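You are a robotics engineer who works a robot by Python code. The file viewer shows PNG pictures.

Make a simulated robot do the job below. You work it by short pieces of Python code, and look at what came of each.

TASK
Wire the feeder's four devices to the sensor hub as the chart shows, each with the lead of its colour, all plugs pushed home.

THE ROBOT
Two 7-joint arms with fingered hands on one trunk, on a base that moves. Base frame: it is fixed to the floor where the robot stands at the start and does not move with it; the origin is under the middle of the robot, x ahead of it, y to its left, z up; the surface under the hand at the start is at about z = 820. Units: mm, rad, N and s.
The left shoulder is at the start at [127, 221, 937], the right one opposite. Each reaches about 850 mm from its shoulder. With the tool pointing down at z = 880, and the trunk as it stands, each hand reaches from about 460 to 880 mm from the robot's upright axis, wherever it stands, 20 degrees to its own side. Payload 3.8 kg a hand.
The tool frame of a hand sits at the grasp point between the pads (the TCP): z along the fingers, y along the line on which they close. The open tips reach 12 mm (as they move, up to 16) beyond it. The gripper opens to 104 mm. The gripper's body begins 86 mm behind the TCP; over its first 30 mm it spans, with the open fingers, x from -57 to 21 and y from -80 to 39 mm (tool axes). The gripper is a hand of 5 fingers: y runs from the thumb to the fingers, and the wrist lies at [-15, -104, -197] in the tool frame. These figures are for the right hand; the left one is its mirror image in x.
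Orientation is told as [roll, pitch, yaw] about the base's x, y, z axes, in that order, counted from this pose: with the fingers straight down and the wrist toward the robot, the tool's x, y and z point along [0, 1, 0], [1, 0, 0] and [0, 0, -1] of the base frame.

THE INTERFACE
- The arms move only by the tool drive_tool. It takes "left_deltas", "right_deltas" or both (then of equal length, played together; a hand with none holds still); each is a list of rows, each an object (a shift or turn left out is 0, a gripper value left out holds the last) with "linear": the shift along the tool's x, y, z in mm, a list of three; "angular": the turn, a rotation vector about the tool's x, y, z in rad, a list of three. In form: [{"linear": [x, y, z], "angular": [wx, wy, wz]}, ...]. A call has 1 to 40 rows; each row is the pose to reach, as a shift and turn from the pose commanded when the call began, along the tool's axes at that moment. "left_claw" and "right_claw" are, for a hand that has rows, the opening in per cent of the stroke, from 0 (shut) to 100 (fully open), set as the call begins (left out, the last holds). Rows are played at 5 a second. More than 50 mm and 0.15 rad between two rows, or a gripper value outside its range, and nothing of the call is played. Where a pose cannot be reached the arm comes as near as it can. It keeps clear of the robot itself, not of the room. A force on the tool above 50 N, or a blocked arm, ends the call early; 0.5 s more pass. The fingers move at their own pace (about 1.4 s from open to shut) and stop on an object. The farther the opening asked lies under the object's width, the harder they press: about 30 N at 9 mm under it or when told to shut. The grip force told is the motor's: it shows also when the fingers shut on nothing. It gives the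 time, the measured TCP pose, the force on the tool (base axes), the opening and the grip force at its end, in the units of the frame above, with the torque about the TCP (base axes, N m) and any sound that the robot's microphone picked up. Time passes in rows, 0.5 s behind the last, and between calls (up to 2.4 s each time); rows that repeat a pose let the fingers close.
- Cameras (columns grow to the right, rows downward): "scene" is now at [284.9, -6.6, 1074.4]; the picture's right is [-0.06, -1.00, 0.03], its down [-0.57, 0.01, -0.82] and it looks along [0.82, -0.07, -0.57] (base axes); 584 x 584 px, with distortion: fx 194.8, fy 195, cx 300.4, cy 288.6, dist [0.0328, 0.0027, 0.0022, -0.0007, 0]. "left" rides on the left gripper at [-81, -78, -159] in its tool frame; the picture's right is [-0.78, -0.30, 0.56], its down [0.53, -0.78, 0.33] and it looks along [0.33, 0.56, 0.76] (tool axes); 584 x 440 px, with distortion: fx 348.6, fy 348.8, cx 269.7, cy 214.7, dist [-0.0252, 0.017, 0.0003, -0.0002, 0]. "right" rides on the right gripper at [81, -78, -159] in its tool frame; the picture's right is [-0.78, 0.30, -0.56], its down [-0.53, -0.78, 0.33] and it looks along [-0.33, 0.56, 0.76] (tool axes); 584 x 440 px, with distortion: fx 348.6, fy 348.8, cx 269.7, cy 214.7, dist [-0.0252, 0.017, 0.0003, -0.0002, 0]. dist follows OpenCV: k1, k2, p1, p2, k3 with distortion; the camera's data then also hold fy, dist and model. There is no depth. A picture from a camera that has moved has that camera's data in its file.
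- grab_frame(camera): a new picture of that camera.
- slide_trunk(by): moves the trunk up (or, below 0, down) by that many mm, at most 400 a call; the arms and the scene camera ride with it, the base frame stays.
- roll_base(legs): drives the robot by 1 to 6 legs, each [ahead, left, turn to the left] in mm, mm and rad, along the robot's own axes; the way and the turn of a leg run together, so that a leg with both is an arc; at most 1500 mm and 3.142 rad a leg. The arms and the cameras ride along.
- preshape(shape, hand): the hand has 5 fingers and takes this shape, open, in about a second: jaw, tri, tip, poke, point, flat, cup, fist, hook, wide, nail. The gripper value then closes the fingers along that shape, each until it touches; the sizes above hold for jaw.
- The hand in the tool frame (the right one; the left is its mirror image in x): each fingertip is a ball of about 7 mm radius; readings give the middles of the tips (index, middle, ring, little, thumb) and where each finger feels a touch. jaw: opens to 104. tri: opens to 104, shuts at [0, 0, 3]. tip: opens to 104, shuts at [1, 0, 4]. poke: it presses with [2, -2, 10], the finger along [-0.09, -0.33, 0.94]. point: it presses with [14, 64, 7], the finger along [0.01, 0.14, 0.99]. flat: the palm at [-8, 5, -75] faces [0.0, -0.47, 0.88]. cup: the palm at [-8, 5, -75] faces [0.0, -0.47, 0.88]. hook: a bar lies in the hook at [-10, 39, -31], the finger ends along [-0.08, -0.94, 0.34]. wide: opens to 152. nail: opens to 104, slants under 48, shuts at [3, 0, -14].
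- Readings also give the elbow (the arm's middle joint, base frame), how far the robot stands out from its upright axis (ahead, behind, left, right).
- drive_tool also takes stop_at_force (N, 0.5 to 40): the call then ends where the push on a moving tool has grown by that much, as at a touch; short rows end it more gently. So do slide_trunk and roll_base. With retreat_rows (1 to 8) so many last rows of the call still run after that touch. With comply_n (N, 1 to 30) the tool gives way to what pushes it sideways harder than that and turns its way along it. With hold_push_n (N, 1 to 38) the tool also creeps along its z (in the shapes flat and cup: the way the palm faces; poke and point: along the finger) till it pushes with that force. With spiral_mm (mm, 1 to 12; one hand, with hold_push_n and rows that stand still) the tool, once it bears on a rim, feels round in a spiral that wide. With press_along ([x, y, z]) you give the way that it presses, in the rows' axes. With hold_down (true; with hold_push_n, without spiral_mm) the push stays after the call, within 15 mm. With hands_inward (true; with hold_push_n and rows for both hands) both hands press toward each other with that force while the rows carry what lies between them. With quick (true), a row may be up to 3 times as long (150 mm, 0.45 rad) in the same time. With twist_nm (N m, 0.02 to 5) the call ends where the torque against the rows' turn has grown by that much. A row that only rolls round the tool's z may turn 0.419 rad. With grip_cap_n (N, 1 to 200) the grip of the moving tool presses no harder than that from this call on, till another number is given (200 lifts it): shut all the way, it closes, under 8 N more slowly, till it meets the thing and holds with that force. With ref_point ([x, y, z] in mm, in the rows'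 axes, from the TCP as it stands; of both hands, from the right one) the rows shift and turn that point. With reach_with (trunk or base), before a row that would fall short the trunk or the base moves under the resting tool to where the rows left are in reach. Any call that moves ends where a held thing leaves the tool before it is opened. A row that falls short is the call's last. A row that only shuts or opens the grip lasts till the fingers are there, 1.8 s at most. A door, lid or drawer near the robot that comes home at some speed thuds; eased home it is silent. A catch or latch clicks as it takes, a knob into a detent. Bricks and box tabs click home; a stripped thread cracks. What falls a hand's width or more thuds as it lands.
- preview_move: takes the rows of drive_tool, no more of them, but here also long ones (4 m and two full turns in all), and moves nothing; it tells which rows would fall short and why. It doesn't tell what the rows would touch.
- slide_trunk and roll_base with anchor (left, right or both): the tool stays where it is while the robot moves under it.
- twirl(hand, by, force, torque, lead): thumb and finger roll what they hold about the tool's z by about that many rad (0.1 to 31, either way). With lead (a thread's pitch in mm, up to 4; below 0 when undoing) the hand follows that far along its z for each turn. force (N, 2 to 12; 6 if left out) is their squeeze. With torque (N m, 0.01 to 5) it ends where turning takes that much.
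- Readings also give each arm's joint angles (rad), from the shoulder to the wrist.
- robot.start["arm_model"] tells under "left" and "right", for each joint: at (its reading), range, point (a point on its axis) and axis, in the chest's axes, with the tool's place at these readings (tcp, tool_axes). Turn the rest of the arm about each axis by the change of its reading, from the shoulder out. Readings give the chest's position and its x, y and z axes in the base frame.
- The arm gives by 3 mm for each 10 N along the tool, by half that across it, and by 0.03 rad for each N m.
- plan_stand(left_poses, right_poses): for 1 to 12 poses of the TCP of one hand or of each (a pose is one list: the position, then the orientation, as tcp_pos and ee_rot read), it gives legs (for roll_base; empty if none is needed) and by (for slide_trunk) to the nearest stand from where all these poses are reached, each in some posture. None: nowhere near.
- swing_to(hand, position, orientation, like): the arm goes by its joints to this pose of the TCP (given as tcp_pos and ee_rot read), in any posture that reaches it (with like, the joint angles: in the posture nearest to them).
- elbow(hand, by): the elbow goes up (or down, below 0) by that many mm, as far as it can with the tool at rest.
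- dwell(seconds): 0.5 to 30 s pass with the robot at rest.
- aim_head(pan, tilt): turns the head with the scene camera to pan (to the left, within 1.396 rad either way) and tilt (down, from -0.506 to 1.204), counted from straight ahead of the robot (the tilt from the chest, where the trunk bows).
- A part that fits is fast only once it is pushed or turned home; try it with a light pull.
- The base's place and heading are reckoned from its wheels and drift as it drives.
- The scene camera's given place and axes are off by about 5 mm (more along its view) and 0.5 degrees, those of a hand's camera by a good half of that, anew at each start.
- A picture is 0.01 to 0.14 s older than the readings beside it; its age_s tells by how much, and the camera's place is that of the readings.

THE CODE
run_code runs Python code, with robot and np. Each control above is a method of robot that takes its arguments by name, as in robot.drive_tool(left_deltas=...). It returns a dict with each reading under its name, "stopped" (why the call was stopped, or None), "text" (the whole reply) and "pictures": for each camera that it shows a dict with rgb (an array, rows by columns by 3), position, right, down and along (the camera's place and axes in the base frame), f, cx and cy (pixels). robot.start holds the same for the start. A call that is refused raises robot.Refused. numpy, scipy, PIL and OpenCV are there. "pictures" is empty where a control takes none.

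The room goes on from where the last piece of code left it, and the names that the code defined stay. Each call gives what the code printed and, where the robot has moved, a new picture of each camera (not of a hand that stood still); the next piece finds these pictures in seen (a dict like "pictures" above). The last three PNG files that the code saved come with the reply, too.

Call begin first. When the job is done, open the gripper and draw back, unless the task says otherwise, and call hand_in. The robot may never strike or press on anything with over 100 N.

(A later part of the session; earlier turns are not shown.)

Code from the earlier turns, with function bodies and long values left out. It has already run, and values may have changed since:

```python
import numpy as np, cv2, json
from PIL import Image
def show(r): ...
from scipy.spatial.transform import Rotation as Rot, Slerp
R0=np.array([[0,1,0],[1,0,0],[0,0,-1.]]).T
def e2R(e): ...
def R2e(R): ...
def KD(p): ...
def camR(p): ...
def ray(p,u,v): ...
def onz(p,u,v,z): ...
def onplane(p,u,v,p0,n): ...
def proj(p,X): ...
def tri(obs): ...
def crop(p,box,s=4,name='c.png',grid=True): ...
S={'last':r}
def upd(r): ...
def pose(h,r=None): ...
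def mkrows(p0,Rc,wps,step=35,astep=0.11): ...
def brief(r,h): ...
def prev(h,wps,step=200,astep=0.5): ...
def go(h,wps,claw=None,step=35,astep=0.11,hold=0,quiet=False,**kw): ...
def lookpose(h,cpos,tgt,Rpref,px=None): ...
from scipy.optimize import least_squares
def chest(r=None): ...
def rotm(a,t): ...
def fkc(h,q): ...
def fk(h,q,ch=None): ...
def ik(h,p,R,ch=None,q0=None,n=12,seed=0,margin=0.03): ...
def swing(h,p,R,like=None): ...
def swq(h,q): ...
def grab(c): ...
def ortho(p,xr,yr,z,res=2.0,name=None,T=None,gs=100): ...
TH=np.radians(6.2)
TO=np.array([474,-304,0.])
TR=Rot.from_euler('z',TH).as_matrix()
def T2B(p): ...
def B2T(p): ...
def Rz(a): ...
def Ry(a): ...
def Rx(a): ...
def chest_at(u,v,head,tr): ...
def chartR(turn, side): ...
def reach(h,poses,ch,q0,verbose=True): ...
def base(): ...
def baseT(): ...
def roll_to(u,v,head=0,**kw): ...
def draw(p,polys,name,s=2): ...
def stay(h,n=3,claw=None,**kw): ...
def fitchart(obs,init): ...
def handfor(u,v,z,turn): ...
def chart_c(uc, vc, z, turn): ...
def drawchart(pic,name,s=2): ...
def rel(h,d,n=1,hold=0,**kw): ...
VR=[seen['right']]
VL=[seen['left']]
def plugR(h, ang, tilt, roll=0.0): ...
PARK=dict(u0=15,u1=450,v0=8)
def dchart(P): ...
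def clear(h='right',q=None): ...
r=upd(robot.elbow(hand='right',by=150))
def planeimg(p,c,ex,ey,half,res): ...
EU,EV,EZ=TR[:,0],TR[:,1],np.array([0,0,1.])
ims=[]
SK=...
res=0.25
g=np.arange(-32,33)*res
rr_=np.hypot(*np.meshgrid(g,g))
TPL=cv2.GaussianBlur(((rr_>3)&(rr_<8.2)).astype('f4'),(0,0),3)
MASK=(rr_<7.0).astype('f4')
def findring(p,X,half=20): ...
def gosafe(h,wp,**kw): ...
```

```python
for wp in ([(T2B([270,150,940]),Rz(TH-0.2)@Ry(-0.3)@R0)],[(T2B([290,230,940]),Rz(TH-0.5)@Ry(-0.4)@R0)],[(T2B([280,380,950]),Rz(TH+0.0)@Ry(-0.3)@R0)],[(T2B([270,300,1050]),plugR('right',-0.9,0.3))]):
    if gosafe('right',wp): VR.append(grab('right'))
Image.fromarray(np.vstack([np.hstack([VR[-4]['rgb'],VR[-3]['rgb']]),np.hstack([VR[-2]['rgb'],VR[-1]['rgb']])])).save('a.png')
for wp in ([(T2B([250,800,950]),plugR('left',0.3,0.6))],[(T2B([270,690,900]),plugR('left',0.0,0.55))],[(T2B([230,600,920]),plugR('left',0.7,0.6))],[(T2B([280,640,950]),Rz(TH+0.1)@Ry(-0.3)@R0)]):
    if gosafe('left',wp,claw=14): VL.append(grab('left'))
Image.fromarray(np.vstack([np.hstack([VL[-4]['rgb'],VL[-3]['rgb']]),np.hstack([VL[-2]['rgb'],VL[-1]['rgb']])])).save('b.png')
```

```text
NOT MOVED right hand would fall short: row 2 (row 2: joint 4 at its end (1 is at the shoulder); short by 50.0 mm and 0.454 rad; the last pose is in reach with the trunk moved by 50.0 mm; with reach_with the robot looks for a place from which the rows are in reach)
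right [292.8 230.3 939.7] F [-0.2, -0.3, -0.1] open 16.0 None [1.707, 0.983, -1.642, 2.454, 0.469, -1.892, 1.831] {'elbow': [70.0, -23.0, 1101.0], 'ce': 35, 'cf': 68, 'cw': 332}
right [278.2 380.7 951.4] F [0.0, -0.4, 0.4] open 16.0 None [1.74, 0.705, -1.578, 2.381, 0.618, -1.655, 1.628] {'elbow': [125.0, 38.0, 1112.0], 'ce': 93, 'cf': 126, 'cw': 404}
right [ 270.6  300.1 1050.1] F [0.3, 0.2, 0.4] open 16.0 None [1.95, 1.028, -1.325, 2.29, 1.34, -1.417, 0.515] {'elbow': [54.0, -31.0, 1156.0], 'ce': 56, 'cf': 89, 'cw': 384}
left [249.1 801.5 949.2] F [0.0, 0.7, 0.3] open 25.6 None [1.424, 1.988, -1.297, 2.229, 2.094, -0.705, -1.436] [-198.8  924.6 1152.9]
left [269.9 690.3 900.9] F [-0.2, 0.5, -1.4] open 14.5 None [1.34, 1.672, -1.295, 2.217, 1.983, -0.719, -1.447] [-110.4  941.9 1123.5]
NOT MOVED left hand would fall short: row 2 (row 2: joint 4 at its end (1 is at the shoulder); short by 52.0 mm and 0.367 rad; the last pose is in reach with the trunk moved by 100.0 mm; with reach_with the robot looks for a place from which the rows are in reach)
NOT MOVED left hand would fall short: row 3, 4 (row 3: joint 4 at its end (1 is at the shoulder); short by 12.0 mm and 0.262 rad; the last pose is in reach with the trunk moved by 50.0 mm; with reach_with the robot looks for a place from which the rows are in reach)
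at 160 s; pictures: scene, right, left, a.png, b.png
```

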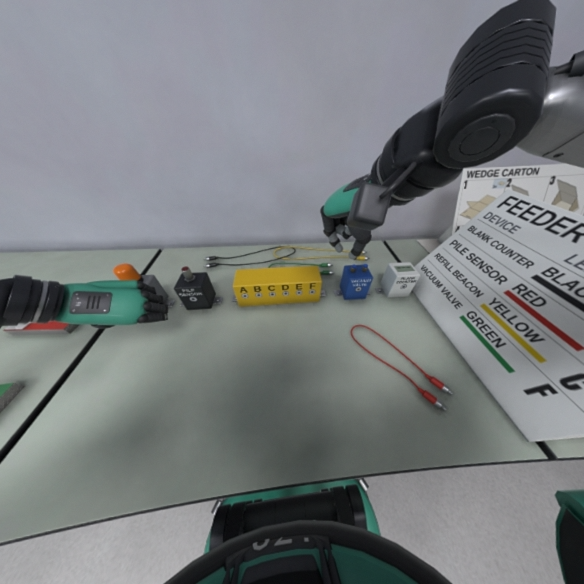

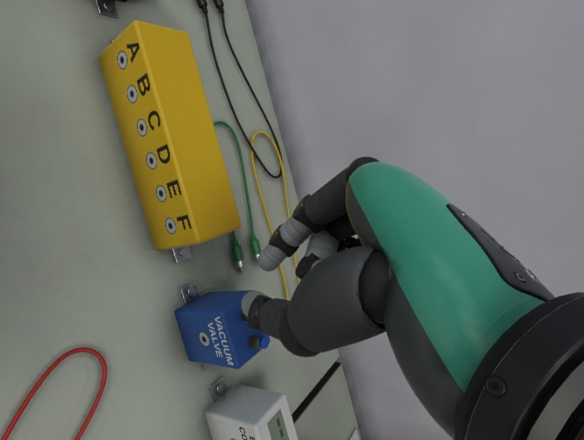

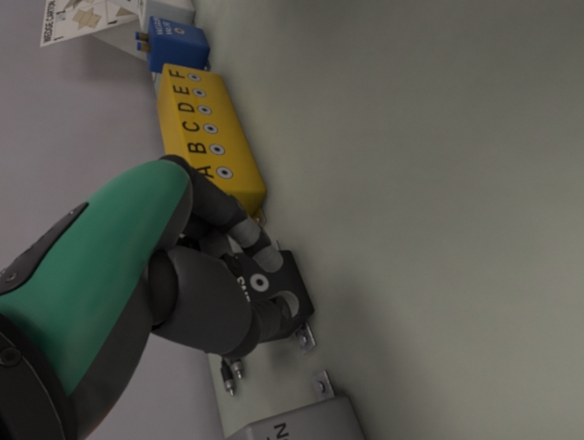

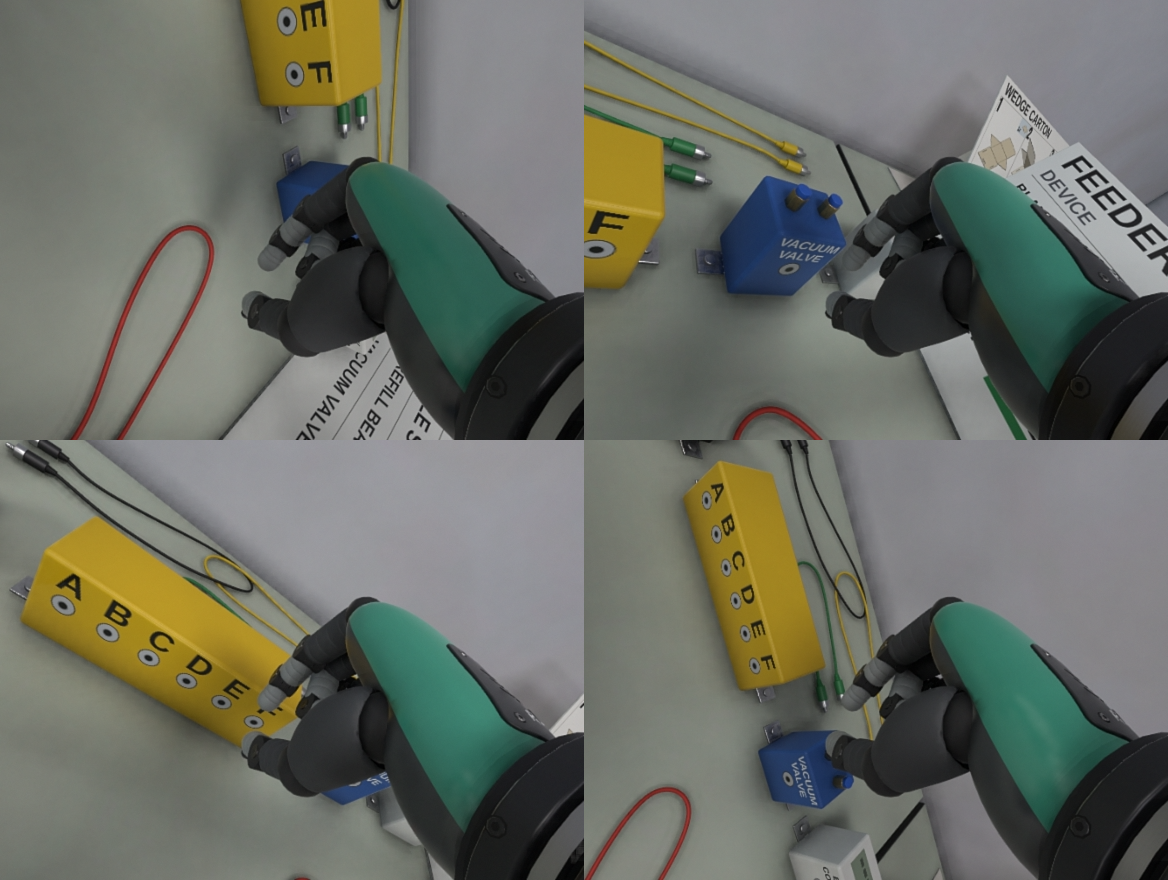

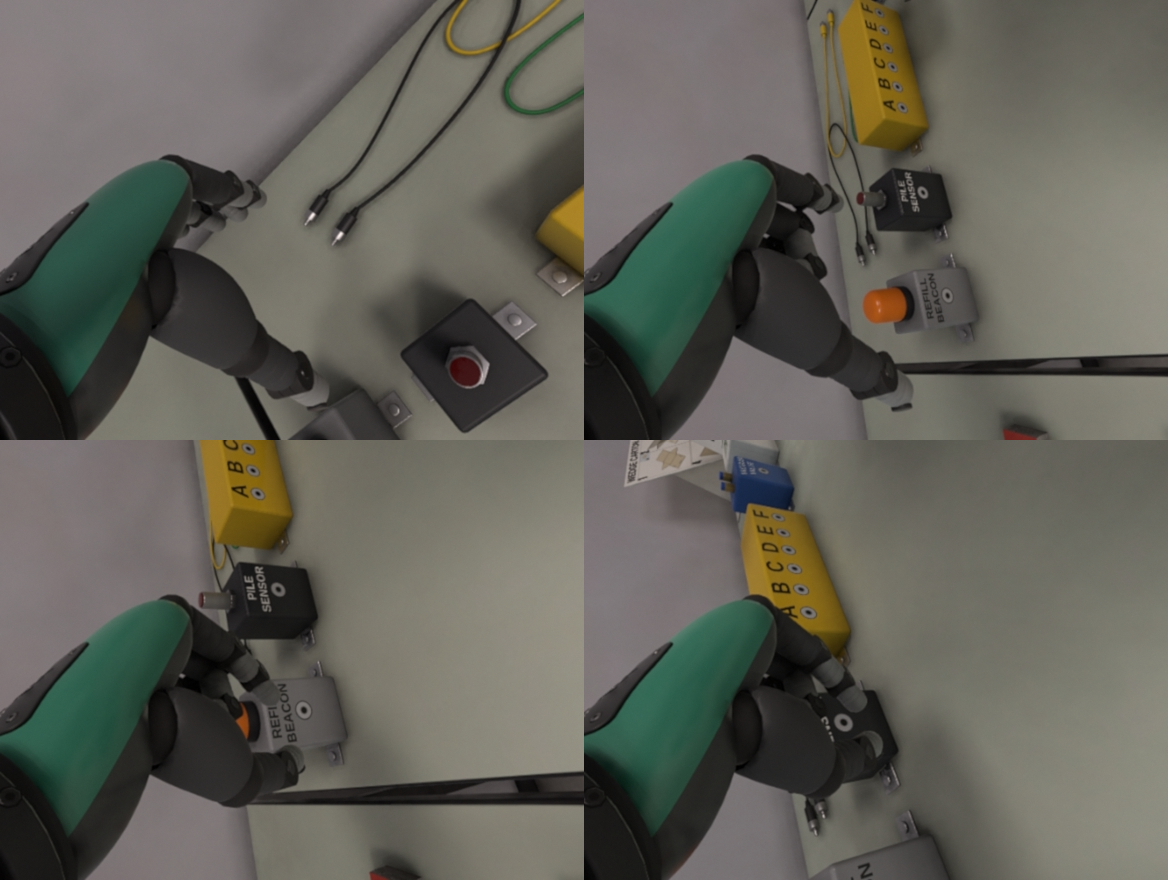

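```python
RPARK=(T2B([330,90,1300]),Rz(TH+0.1)@Ry(-0.3)@R0)
gosafe('right',[(T2B([300,250,1150]),plugR('right',-1.2,0.1)),RPARK])
for wp in ([(T2B([270,480,900]),plugR('left',0.0,0.55))],[(T2B([270,420,930]),plugR('left',0.7,0.6))],[(T2B([270,260,900]),plugR('left',0.0,0.55))],[(T2B([270,130,900]),plugR('left',0.0,0.55))],[(T2B([300,200,980]),Rz(TH-0.3)@Ry(-0.1)@R0)]):
    if gosafe('left',wp,claw=14): VL.append(grab('left'))
Image.fromarray(np.vstack([np.hstack([VL[-4]['rgb'],VL[-3]['rgb']]),np.hstack([VL[-2]['rgb'],VL[-1]['rgb']])])).save('b.png')
OBS=[]
for h,VV in (('right',VR),('left',VL)):
    for i,v in enumerate(VV):
        s=''
        for k in SK:
            X=T2B(SK[k]); d=X-v['position']
            if d@v['along']<0.6*np.linalg.norm(d) or d@EU<0.35*np.linalg.norm(d): continue
            f=findring(v,X,22)
            if f and f[1]>0.8:
                OBS.append((h,i,k,f[0])); s+=' %s(%.1f,%.1f|%.2f)'%(k,*(B2T(f[2])-SK[k])[1:],f[1])
        print(h,i,s)
```

```text
right [ 330.    87.3 1298.2] F [0.3, 0.3, -0.2] open 16.0 None [2.255, 1.136, -1.103, 1.604, 1.47, -1.613, 0.367] {'elbow': [6.0, -50.0, 1196.0], 'ce': 68, 'cf': 101, 'cw': 372}
left [269.3 478.8 898.3] F [0.5, 0.1, -0.2] open 14.5 None [1.367, 1.047, -1.307, 2.323, 1.117, -0.86, -0.426] [  48.1  887.2 1058.4]
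left [271.5 420.8 931.3] F [0.2, 1.1, -0.1] open 14.5 None [1.456, 0.499, -1.365, 2.26, 0.546, -1.649, 0.517] [ 143.5  759.8 1037.5]
left [269.8 261.3 898.5] F [0.8, -0.2, 0.6] open 14.5 None [1.452, 0.251, -1.417, 1.906, 0.796, -1.089, -0.061] [ 162.7  690.  1029.1]
left [268.7 130.3 900.7] F [0.8, -0.1, 0.3] open 14.5 None [1.599, -0.187, -1.539, 1.431, 0.85, -0.983, 0.017] [ 164.6  562.6 1068.9]
left [301.5 198.8 979.7] F [-0.1, -0.5, -0.3] open 14.5 None [1.85, -0.134, -1.499, 1.461, 0.944, -1.443, 1.33] [ 168.3  577.8 1139.4]
right 0  F(-0.9,-1.7|0.95) E(-1.1,-1.1|0.96) D(-1.4,-0.7|0.97) C(-1.8,-0.4|0.96) B(-2.3,0.1|0.96) A(-2.8,0.4|0.95) pile(-3.5,1.5|0.95)
right 1 
right 2  F(2.2,-0.9|0.97) E(1.8,-0.8|0.98) C(0.6,-0.7|0.98) pile(-2.4,-0.1|0.97) beacon(-3.2,0.1|0.96)
right 3  E(0.7,-0.9|0.98) B(-1.6,-0.6|0.98) A(-2.4,-0.6|0.97) pile(-4.4,-0.1|0.96) beacon(-6.0,0.2|0.89)
right 4  B(2.2,0.3|0.98) A(1.7,0.3|0.98) pile(0.7,1.0|0.99) beacon(0.9,1.3|0.98)
right 5  F(-1.7,-1.3|0.98) D(-2.3,-1.1|0.98) C(-2.7,-1.0|0.99) B(-3.2,-0.9|0.98) A(-3.7,-0.8|0.98) vac(2.4,-0.5|0.98)
right 6  F(-4.9,-3.2|0.98) E(-5.0,-3.0|0.98)
right 7  F(-6.3,-5.8|0.85) vac(-3.9,-4.4|0.96)
right 8  F(-4.1,-1.7|0.98) E(-4.3,-1.3|0.98) D(-4.6,-1.0|0.98) C(-5.0,-0.9|0.98) B(-5.5,-0.4|0.98) A(-6.0,-0.3|0.98)
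right 9  F(-1.9,-1.7|0.98) E(-2.1,-1.3|0.97) D(-2.4,-1.0|0.98) C(-2.8,-0.7|0.97) B(-3.3,-0.3|0.98) A(-3.9,-0.0|0.97) vac(1.3,-0.4|0.97)
left 0  F(-2.4,-6.4|0.91) E(-1.7,-5.8|0.95) D(-1.1,-5.4|0.95) C(-0.7,-5.1|0.94) B(-0.2,-4.6|0.95) A(0.1,-4.2|0.94) pile(1.7,-2.7|0.97) beacon(4.8,-1.2|0.97)
left 1 
left 2  F(-6.2,-5.1|0.84) E(-5.1,-4.6|0.89) D(-4.6,-4.2|0.93) C(-4.0,-3.9|0.94) B(-3.4,-3.5|0.95) A(-3.0,-3.3|0.95) pile(-1.2,-2.0|0.97) beacon(2.3,-0.8|0.98)
left 3  C(-1.9,-1.4|0.96) B(-1.4,-1.2|0.97) A(-1.3,-0.9|0.97) pile(-0.3,-0.0|0.98) beacon(2.6,0.7|0.98)
left 4  F(-5.8,-2.5|0.86) E(-5.0,-2.3|0.93) D(-4.3,-2.1|0.95) C(-3.9,-2.0|0.97) B(-3.4,-1.8|0.98) A(-3.0,-1.7|0.98) pile(-1.5,-1.0|0.99) vac(-3.3,-1.7|0.83)
left 5  C(-2.7,-0.1|0.98) A(-2.7,0.3|0.98) vac(-0.3,-0.3|0.97) cnt(-10.3,-1.1|0.92)
left 6  F(-0.2,-1.2|0.99) E(-0.1,-0.9|0.98) D(-0.0,-0.7|0.98) C(-0.0,-0.6|0.98) B(-0.2,-0.3|0.99) A(-0.3,-0.1|0.99)
left 7  vac(-1.5,-0.2|0.98) cnt(-10.7,-0.7|0.98)
left 8  cnt(-8.9,-0.3|0.94)
left 9  F(4.1,-4.7|0.95) E(4.0,-4.0|0.95) D(3.7,-3.6|0.93) vac(4.9,-3.8|0.97) cnt(-4.3,-5.8|0.97)
at 172 s; pictures: scene, right, left, b.png
```

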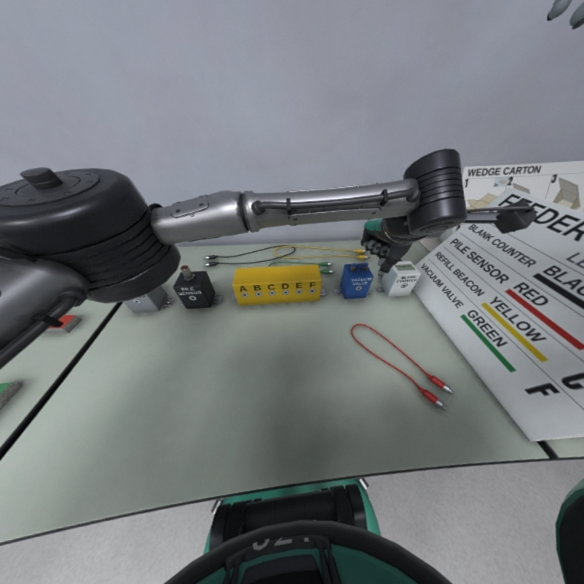

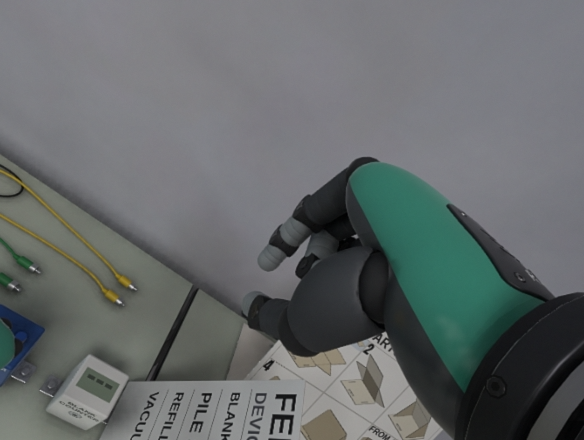

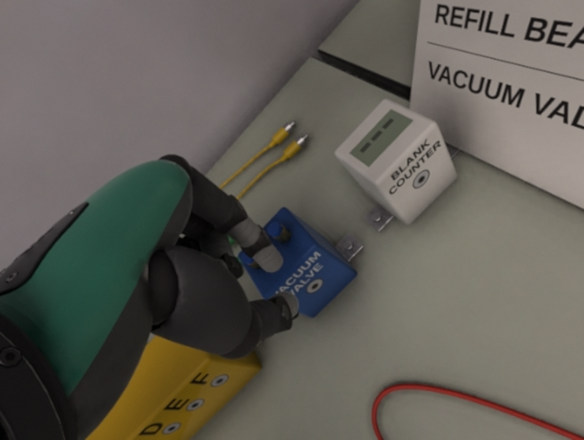

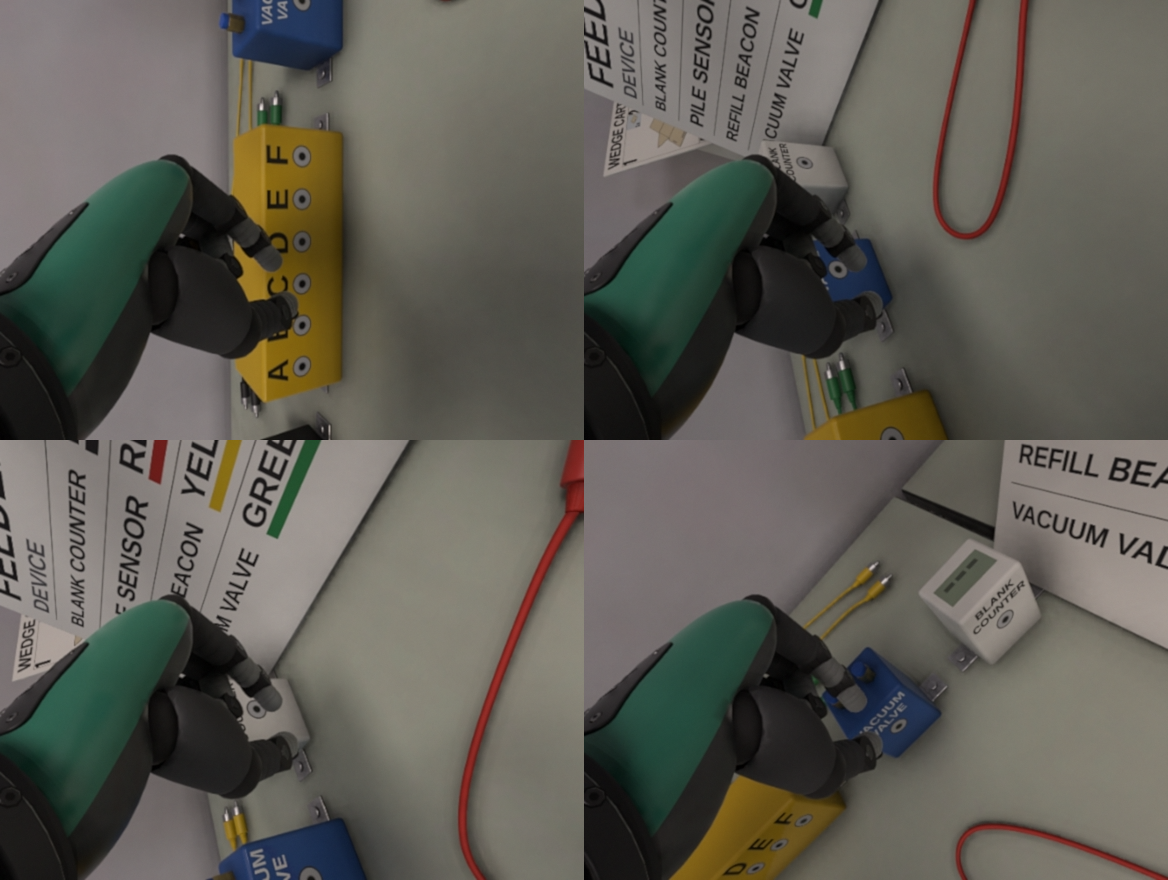

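```python
def corr(p,x):
    q=dict(p); R=camR(p); U,_,Vt=np.linalg.svd(R); R=U@Vt
    q['position']=np.array(p['position'])+R@x[:3]; R2=R@Rot.from_rotvec(x[3:6]).as_matrix()
    q['right'],q['down'],q['along']=R2.T; return q
keys=list(SK); views=sorted(set((h,i) for h,i,_,_ in OBS))
def resid(x):
    cx={'right':x[:6],'left':x[6:12]}; P=x[12:42].reshape(10,3); vx=x[42:].reshape(-1,6); out=[]
    for n,(h,i) in enumerate(views):
        v=corr((VR if h=='right' else VL)[i],cx[h]+vx[n]); oo=[o for o in OBS if o[:2]==(h,i)]
        uv=np.atleast_2d(proj(v,[T2B(P[keys.index(o[2])]) for o in oo])); out.append(((uv-np.array([o[3] for o in oo]))/0.2).ravel())
    out+= [x[0:3]/3,x[3:6]/0.006,x[6:9]/3,x[9:12]/0.006,(vx[:,:3]/0.6).ravel(),(vx[:,3:]/0.002).ravel()]
    return np.concatenate(out)
x0=np.r_[np.zeros(12),np.array([SK[k] for k in keys]).ravel(),np.zeros(6*len(views))]
s=least_squares(resid,x0,x_scale='jac',loss='soft_l1',f_scale=2)
sd=np.sqrt(np.diag(np.linalg.inv(s.jac.T@s.jac)))
np.set_printoptions(precision=2)
print('rms px',np.sqrt(np.mean((s.fun[:2*len(OBS)]*0.2)**2)))
for h,o in (('right',0),('left',6)): print(h,s.x[o:o+3],np.degrees(s.x[o+3:o+6]),'sd',sd[o:o+3],np.degrees(sd[o+3:o+6]))
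for j,k in enumerate(keys): print(k,s.x[12+3*j:15+3*j],sd[12+3*j:15+3*j])
vx=s.x[42:].reshape(-1,6); print(vx[:,:3].std(0),vx[:,3:].std(0)*1000)
CX={'right':s.x[:6].copy(),'left':s.x[6:12].copy()}; SKF={k:s.x[12+3*j:15+3*j].copy() for j,k in enumerate(keys)}
np.set_printoptions(precision=1)
```

```text
rms px 0.03581648406061132
right [-2.15 -0.91 -6.85] [-0.01  0.13 -0.08] sd [0.93 0.72 0.81] [0.12 0.1  0.08]
left [ 1.76 -0.2  -2.69] [ 0.02 -0.07 -0.16] sd [0.91 0.78 0.89] [0.11 0.1  0.09]
F [349.67 338.24 862.96] [0.56 0.43 0.99]
E [349.98 374.24 862.92] [0.54 0.44 0.98]
D [350.24 410.16 862.83] [0.55 0.46 0.97]
C [350.4  446.14 862.78] [0.54 0.47 0.96]
B [350.71 482.12 862.73] [0.56 0.49 0.96]
A [350.88 518.09 862.67] [0.58 0.5  0.96]
pile [351.69 648.09 862.44] [0.73 0.55 1.01]
beacon [352.5  778.17 862.23] [0.97 0.6  1.1 ]
vac [348.81 208.57 863.08] [0.67 0.49 1.07]
cnt [347.82  79.14 863.39] [0.91 0.79 1.22]
[0.28 0.28 0.29] [0.89 0.88 0.55]
at 172 s; pictures: none, as the robot has not moved
```

```python
SKB={k:T2B(v) for k,v in SKF.items()}
TH=TH-0.0067; TR=Rz(TH); TT=(TO,TR); EU,EV=TR[:,0],TR[:,1]
SKF={k:B2T(v) for k,v in SKB.items()}; print(SKF)
def grab(c):
    p=robot.grab_frame(camera=c)['pictures'][c]
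    return corr(p,CX[c]) if c in CX else p
gosafe('left',[(T2B([280,450,1000]),plugR('left',0.3,0.4)),(T2B([280,700,1000]),plugR('left',-0.3,0.5))])
gosafe('right',[(T2B([330,330,1000]),plugR('right',-np.pi/2,0))],claw=28)
p,R=lookpose('left',T2B([270,700,1080]),T2B([300,330,1070]),plugR('left',-0.3,0.5),px=(400,150))
print(B2T(p),R2e(R).round(2).tolist())
gosafe('left',[(p,R)])
def toolview(pic,h,ex,ey,name=None,c=(0,-20,-70),half=110,res=0.4,off=0):
    p,R=pose(h); ex=np.array(ex,float);ey=np.array(ey,float);c=np.array(c,float)
    im,_=planeimg(pic,p+R@c,R@ex,R@ey,half,res); n=im.shape[0]//2
    for a in range(-200,200,20):
        j=int(round(n+(a*np.sum(ex)-c@ex)/res)); i=int(round(n+(a*np.sum(ey)-c@ey)/res))
        if 0<j<2*n: cv2.putText(im,str(a),(j-10,10),0,0.35,(255,0,255),1)
        if 0<i<2*n: cv2.putText(im,str(a),(0,i+3),0,0.35,(255,0,255),1)
        for b in range(-200,200,20):
            i2=int(round(n+(b*np.sum(ey)-c@ey)/res)); cv2.drawMarker(im,(j,i2),(255,0,255),cv2.MARKER_CROSS,3,1)
    if name: Image.fromarray(im).save(name)
    return im
a=toolview(grab('left'),'right',[0,1,0],[0,0,1],c=(0,-30,-70)); b=toolview(grab('scene'),'right',[-1,0,0],[0,0,1],c=(0,-10,-70))
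Image.fromarray(np.hstack([a,b])).save('a.png')
```

```text
{'F': array([347.4, 340.6, 863. ]), 'E': array([347.5, 376.6, 862.9]), 'D': array([347.5, 412.5, 862.8]), 'C': array([347.4, 448.5, 862.8]), 'B': array([347.5, 484.5, 862.7]), 'A': array([347.4, 520.4, 862.7]), 'pile': array([347.3, 650.4, 862.4]), 'beacon': array([347.3, 780.5, 862.2]), 'vac': array([347.4, 210.9, 863.1]), 'cnt': array([347.3,  81.5, 863.4])}
left [282.2 701.3 999.4] F [0.1, -0.5, -0.9] open 14.5 None [1.66, 1.497, -1.281, 1.936, 2.246, -1.236, -1.658] [ -70.3  935.5 1118. ]
right [ 330.9  332.4 1001.7] F [0.1, -0.5, 1.1] open 29.1 None [1.901, 0.806, -1.464, 2.059, 1.148, -1.508, 1.253] {'elbow': [104.0, 15.0, 1150.0], 'ce': 92, 'cf': 125, 'cw': 405}
[ 367.8  533.7 1115.1] [0.96, -0.73, -2.11]
left [ 368.8  532.  1116. ] F [0.4, -0.4, 0.1] open 14.5 None [1.325, 1.0, -0.927, 1.609, 2.812, -0.998, -1.929] [  49.1  880.6 1053.4]
at 181 s; pictures: scene, right, left, a.png
```

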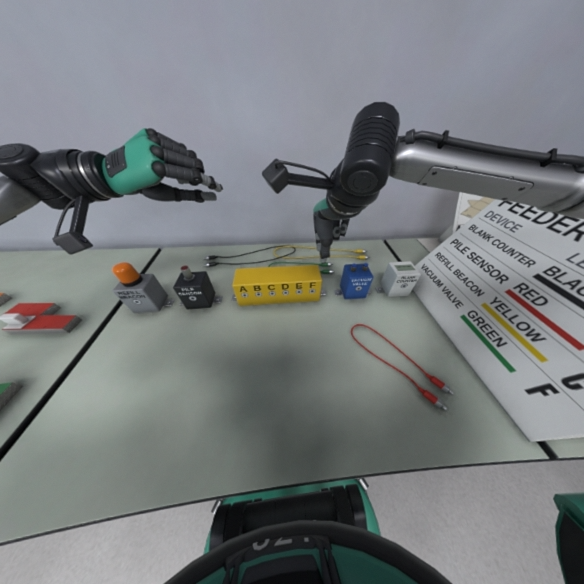

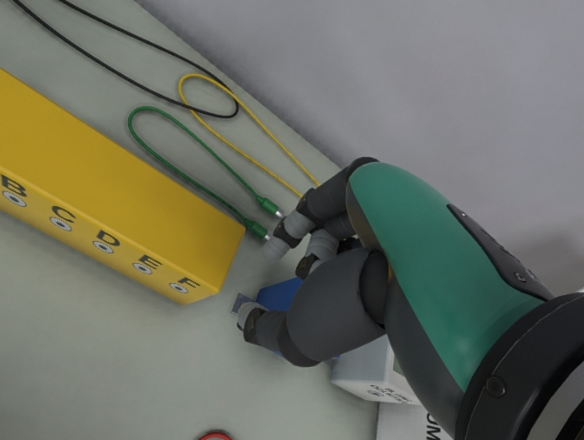

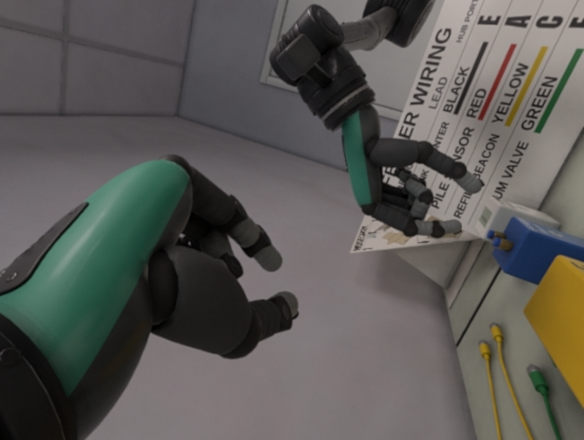

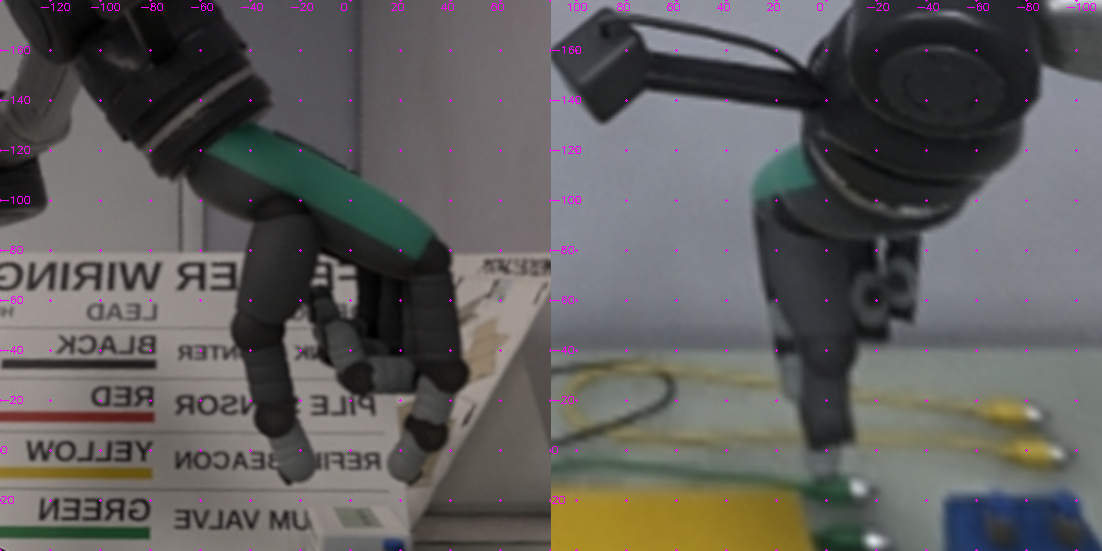

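```python
LPARK=(T2B([260,800,1100]),plugR('left',0.6,0.3))
gosafe('left',[(T2B([300,700,1080]),plugR('left',0.0,0.5)),LPARK])
gosafe('right',[(T2B([465,290,980]),plugR('right',-np.pi/2,0.45)),(T2B([470,275,900]),plugR('right',-np.pi/2,0.45))],claw=28)
G1=grab('right')
ortho(G1,(440,540),(220,330),827,0.125,'a.png',T=TT,gs=10);
print(B2T(G1['position']))
```

```text
left [ 260.2  801.5 1099.6] F [-0.1, 0.6, 0.1] open 14.5 None [1.566, 1.625, -0.838, 1.936, 1.951, -1.386, -0.682] [-110.4  938.  1129.5]
right [470.4 275.2 901. ] F [-0.5, 0.4, -0.1] open 29.1 None [1.815, 0.478, -1.737, 1.445, 0.873, -1.417, 0.922] {'elbow': [156.0, 97.0, 1126.0], 'ce': 152, 'cf': 185, 'cw': 375}
[ 389.3  423.7 1011.6]
at 187 s; pictures: scene, right, left, a.png
```

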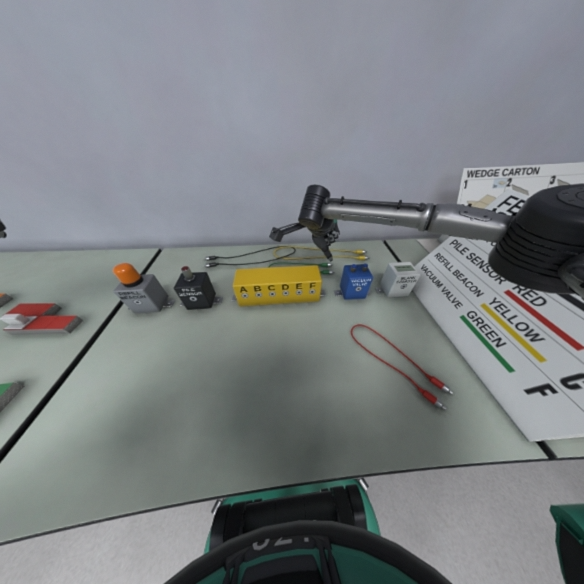

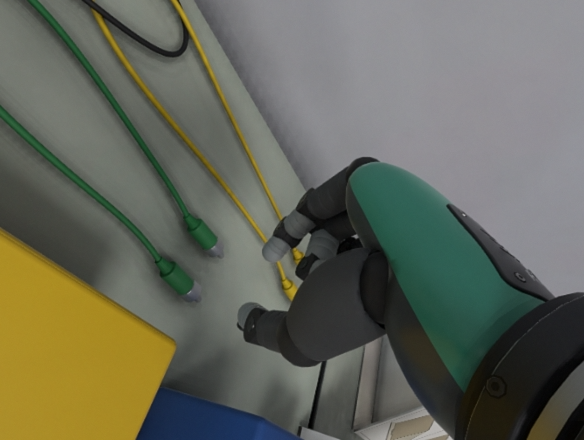

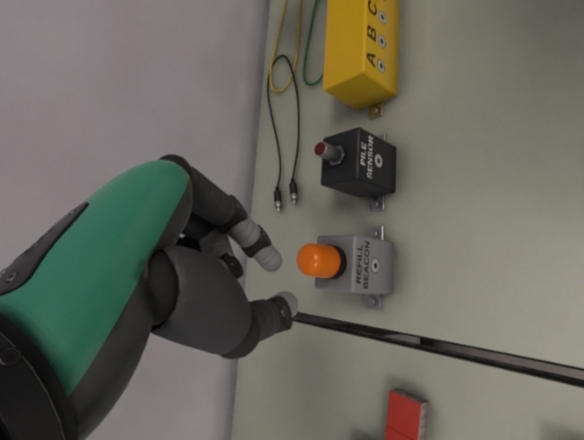

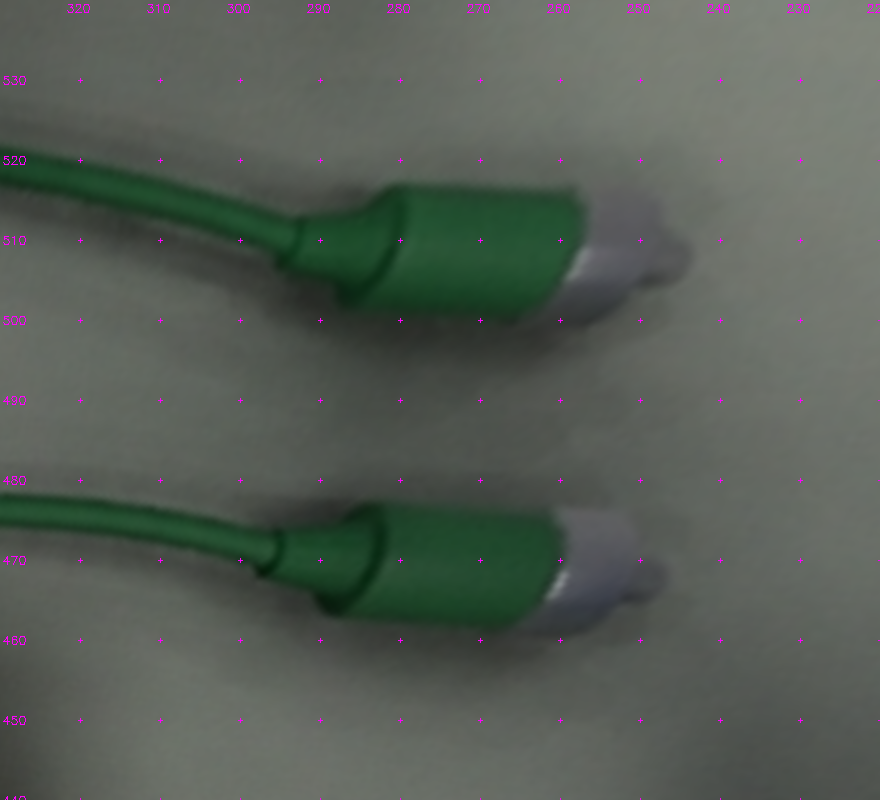

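```python
Gt=corr(VR[1],CX['right']); print(B2T(Gt['position']))
ortho(Gt,(440,540),(220,330),827,0.125,'a.png',T=TT,gs=10);
```

```text
[ 375.9  337.9 1205.4]
at 187 s; pictures: a.png
```

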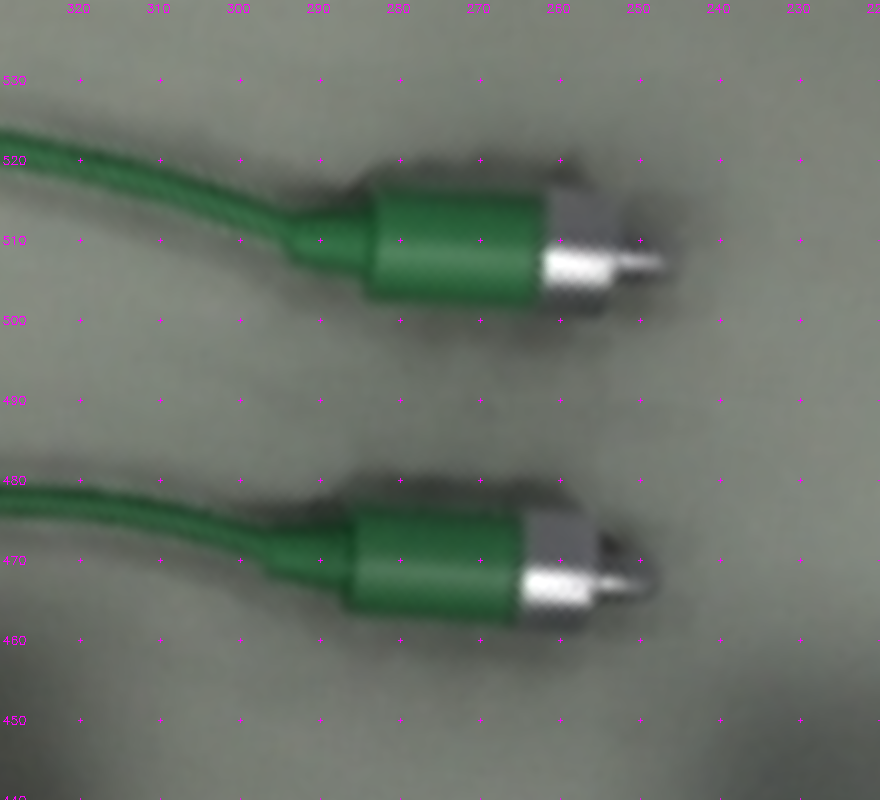

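```python
PIN=np.array([0.4,0,4.0])
def tcpfor(X,R): return X-R@PIN
def settle(h,p,R,n=2,tol=0.7,**kw):
    for i in range(n):
        p0,Rc=pose(h); e=np.linalg.norm(p-p0); a=Rot.from_matrix(Rc.T@R).magnitude()
        if e<tol and a<0.006: break
        go(h,[(p,R)],quiet=True,hold=1,**kw)
    p0,Rc=pose(h); print('settled err',B2T(p0)-B2T(p),round(Rot.from_matrix(Rc.T@R).magnitude(),4),'F',S['last'][h+'_wrist_force'])
PROF=[(-22,3.0),(-11,4.5),(-11,6.8),(11,6.8),(11,7),(20,7),(20,2.6),(28,2.6),(29,1.5)]
def plugwire(c,a,cam):
    a=a/np.linalg.norm(a); e1=np.cross(a,c-cam); e1/=np.linalg.norm(e1); e2=np.cross(a,e1); t=np.linspace(0,2*np.pi,25)
    out=[np.array([c+a*s+sg*r*e1 for s,r in PROF]) for sg in (1,-1)]
    for s,r in [(-22,3),(-11,6.8),(11,6.8),(20,7),(28,2.6)]: out.append(c+a*s+r*(np.outer(np.cos(t),e1)+np.outer(np.sin(t),e2)))
    return out
def zoom(pic,X,half=50,s=8,polys=(),name=None,gam=0.7,col=(255,0,255)):
    u,v=proj(pic,X); x0=int(u)-half;y0=int(v)-half
    M=np.array([[s,0,(-x0+.5)*s-.5],[0,s,(-y0+.5)*s-.5]],float)
    im=cv2.warpAffine(np.ascontiguousarray(pic['rgb']),M,(2*half*s,2*half*s),flags=cv2.INTER_CUBIC)
    im=(255*(im/255.)**gam).astype('u1')
    for pl in polys:
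        pl=np.atleast_2d(pl); uv=np.atleast_2d(proj(pic,pl)); uv=np.round((uv-[x0,y0]+.5)*s-.5).astype(int)
        if len(pl)==1: cv2.drawMarker(im,tuple(int(a) for a in uv[0]),col,cv2.MARKER_CROSS,11,1)
        else: cv2.polylines(im,[uv],False,col,1,cv2.LINE_AA)
    for x in range((x0//10+1)*10,x0+2*half,10):
        X_=int((x-x0+.5)*s); cv2.line(im,(X_,0),(X_,6),(255,255,0),1); cv2.putText(im,str(x),(X_-12,18),0,0.4,(255,255,0),1)
    for y in range((y0//10+1)*10,y0+2*half,10):
        Y_=int((y-y0+.5)*s); cv2.line(im,(0,Y_),(6,Y_),(255,255,0),1); cv2.putText(im,str(y),(8,Y_+4),0,0.4,(255,255,0),1)
    if name: Image.fromarray(im).save(name)
    return im
def hd(ang): return Rz(TH+ang)@np.array([1.,0,0])
ang=np.radians(-94.3); c=T2B([469.2,275.8,828]); a=hd(ang); Rp=plugR('right',ang,0.45); pp=tcpfor(c+a*1,Rp)
go('right',[(pp+[0,0,25],Rp)],claw=24,step=12,stop_at_force=4)
settle('right',pp+[0,0,18],Rp)
G2=grab('right'); zoom(G2,c,60,7,plugwire(c,a,G2['position']),'a.png');
```

```text
right pos [912.6, 18.8, 855.8] rot [-0.455, -0.003, 0.024] F [-0.4, 0.0, -0.5] open 23.7 grip 0.0 stop None t 188.9
   > right joints allow a turn about the tool's z of: [1.222, -1.745]
settled err [-0.2  1.6 -0.5] 0.013 F [-0.5, -0.5, 0.1]
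at 190 s; pictures: scene, right, a.png
```

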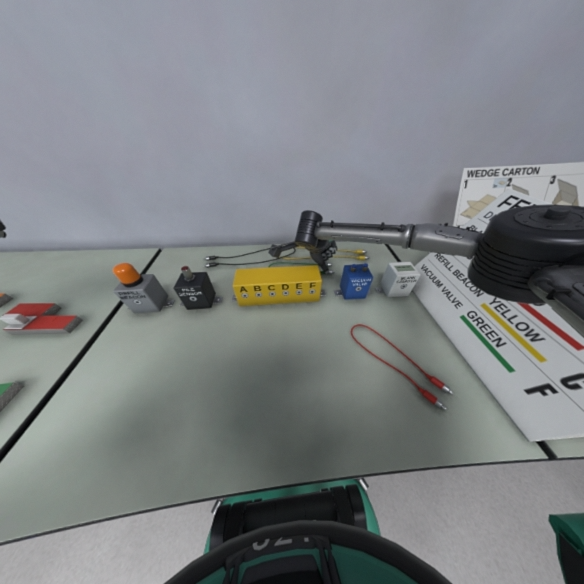

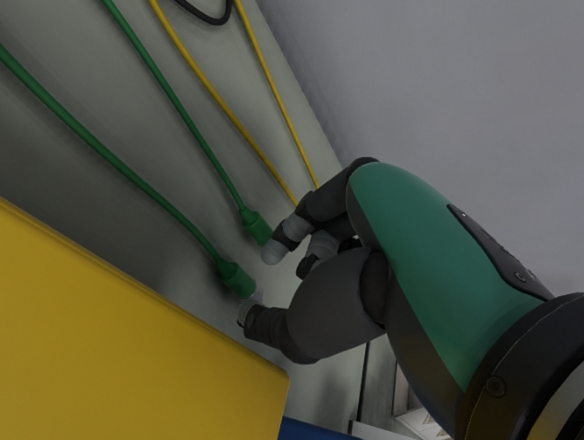

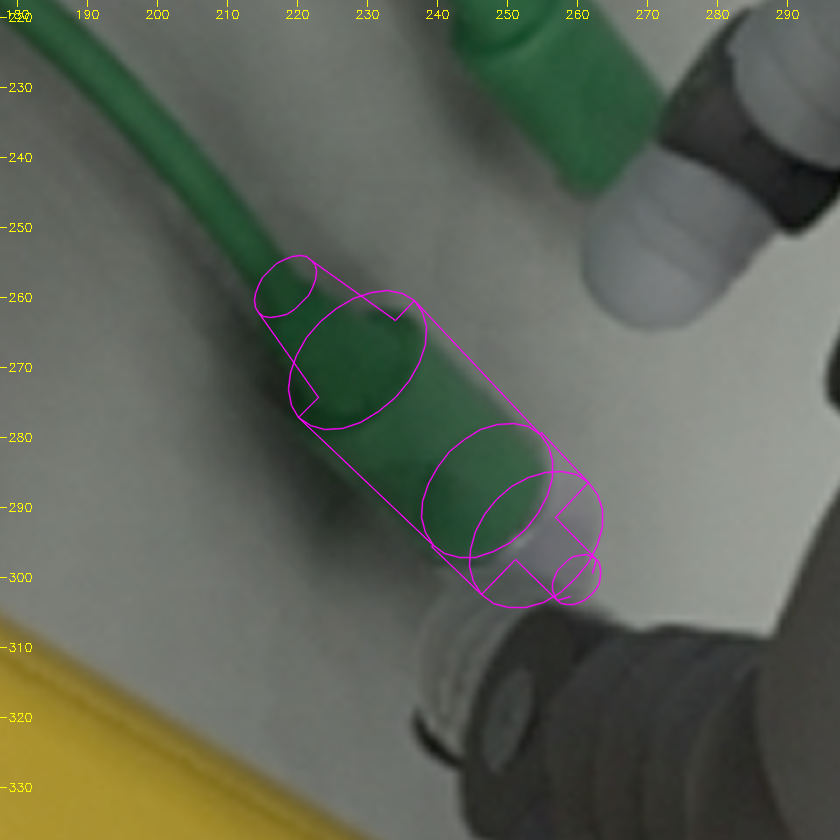

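```python
r=go('right',[(pp+[0,0,-3],Rp)],step=2,stop_at_force=2.5)
print(B2T(pose('right')[0]+pose('right')[1]@PIN), r.get('right_touch'), r['right_fingertips'])
G3=grab('right'); zoom(G3,c,60,7,plugwire(c,a,G3['position']),'a.png');
```

```text
right pos [913.9, 19.1, 832.2] rot [-0.452, -0.002, 0.022] F [-0.1, -0.2, 0.4] open 23.7 grip 0.1 stop stopped in row 11 (right hand): the force on the tool changed by as much as was asked; the commanded pose now lies on the row's line, as far along as the tool got t 192.9
   > right joints allow a turn about the tool's z of: [1.222, -1.571]
   > stopped in row 11 (right hand): the force on the tool changed by as much as was asked; the commanded pose now lies on the row's line, as far along as the tool got
[470.3 275.5 828.4] [None, None, None, None, [2.3, -24.5, 11.7]] [[-0.2, 18.6, 3.7], [-9.3, -5.1, -46.4], [-24.9, -7.2, -56.4], [-37.3, -8.1, -62.4], [-1.3, -19.7, 3.7]]
at 193 s; pictures: scene, right, a.png
```

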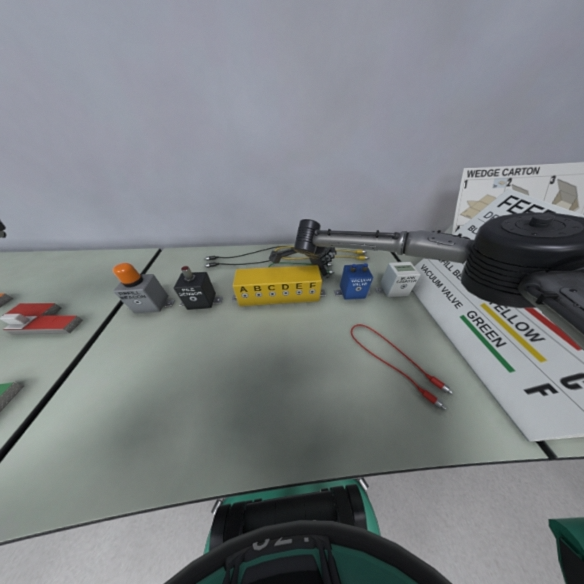

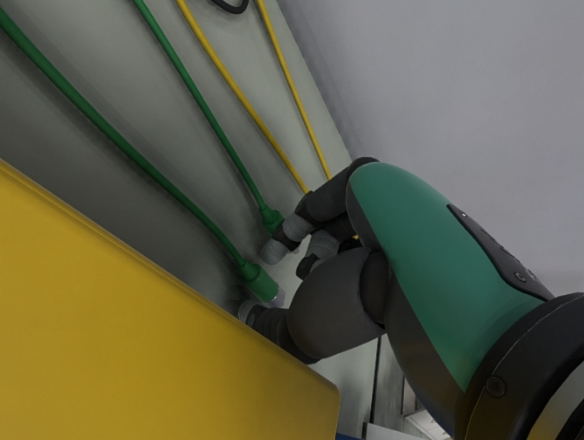

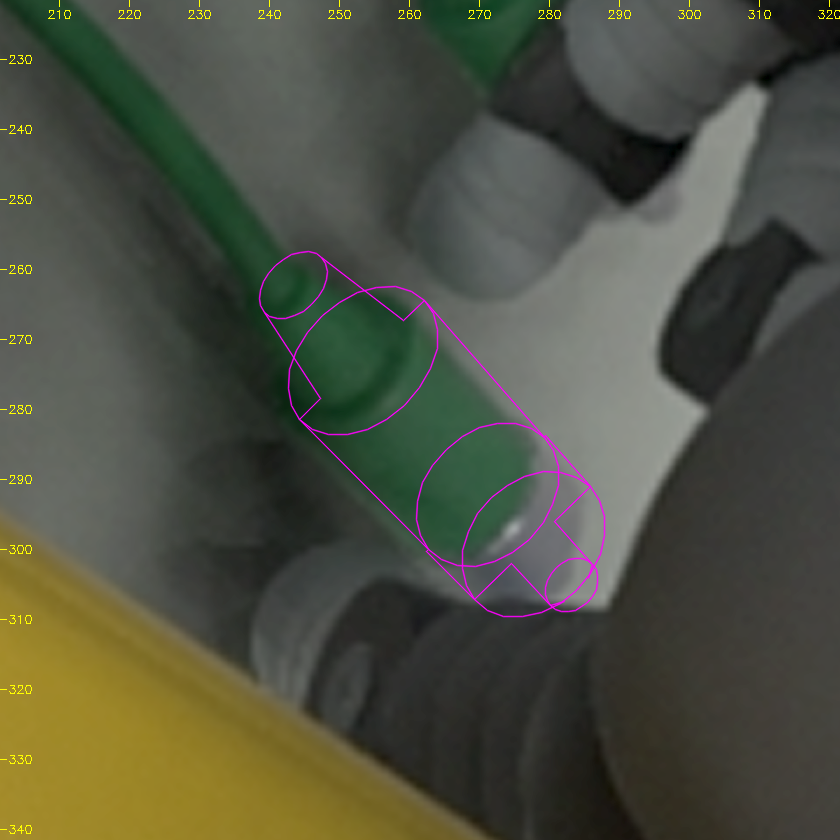

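```python
r=stay('right',6,claw=0,grip_cap_n=25); print(r.get('right_touch'),r['right_fingertips'],r.get('right_mean force'))
r=rel('right',[0,0,25],5,3); brief(r,'right'); print(r.get('right_touch'),r['right_fingertips'],r.get('right_mean force'))
def held(h,c=None,a=None,name='a.png',half=55,s=8):
    pic=grab(h); p,R=pose(h); c=HELD[h][0] if c is None else c; a=HELD[h][1] if a is None else a
    i1=zoom(pic,p+R@c,half,s//2*1+1,()); i2=zoom(pic,p+R@c,half,s//2*1+1,plugwire(p+R@c,R@a,pic['position']))
    Image.fromarray(np.hstack([i1,i2])).save(name); return pic
at=Rp.T@a; HELD={'right':(PIN-at*1+Rp.T@[0,0,-1],at)}
G4=held('right',half=45,s=12)
```

```text
right pos [913.9, 19.4, 832.7] rot [-0.452, -0.004, 0.022] F [0.1, 0.4, 2.6] open 7.0 grip 25.3 stop None t 194.6
   > right joints allow a turn about the tool's z of: [1.222, -1.571]
[[0.2, 7.5, 5.0], None, None, None, [-0.1, -7.2, 4.5]] [[1.1, 10.0, 3.8], [-9.1, -3.4, -54.2], [-24.7, -6.6, -62.1], [-36.6, -6.8, -66.6], [-1.2, -10.4, 1.7]] [0.12, 0.09, 2.14]
right pos [912.9, 18.7, 856.9] rot [-0.452, -0.002, 0.022] F [-0.3, -0.1, -0.3] open 8.0 grip 10.9 stop None t 196.3
   > right joints allow a turn about the tool's z of: [1.222, -1.571]
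[[0.9, 7.2, 4.9], None, None, None, [1.1, -7.1, 4.9]] [[0.9, 10.7, 3.4], [-7.4, -1.8, -58.9], [-24.4, -3.8, -66.5], [-37.0, -5.5, -71.0], [1.7, -11.6, 3.0]] [0.48, -0.04, 0.26]
at 196 s; pictures: scene, right, a.png
```

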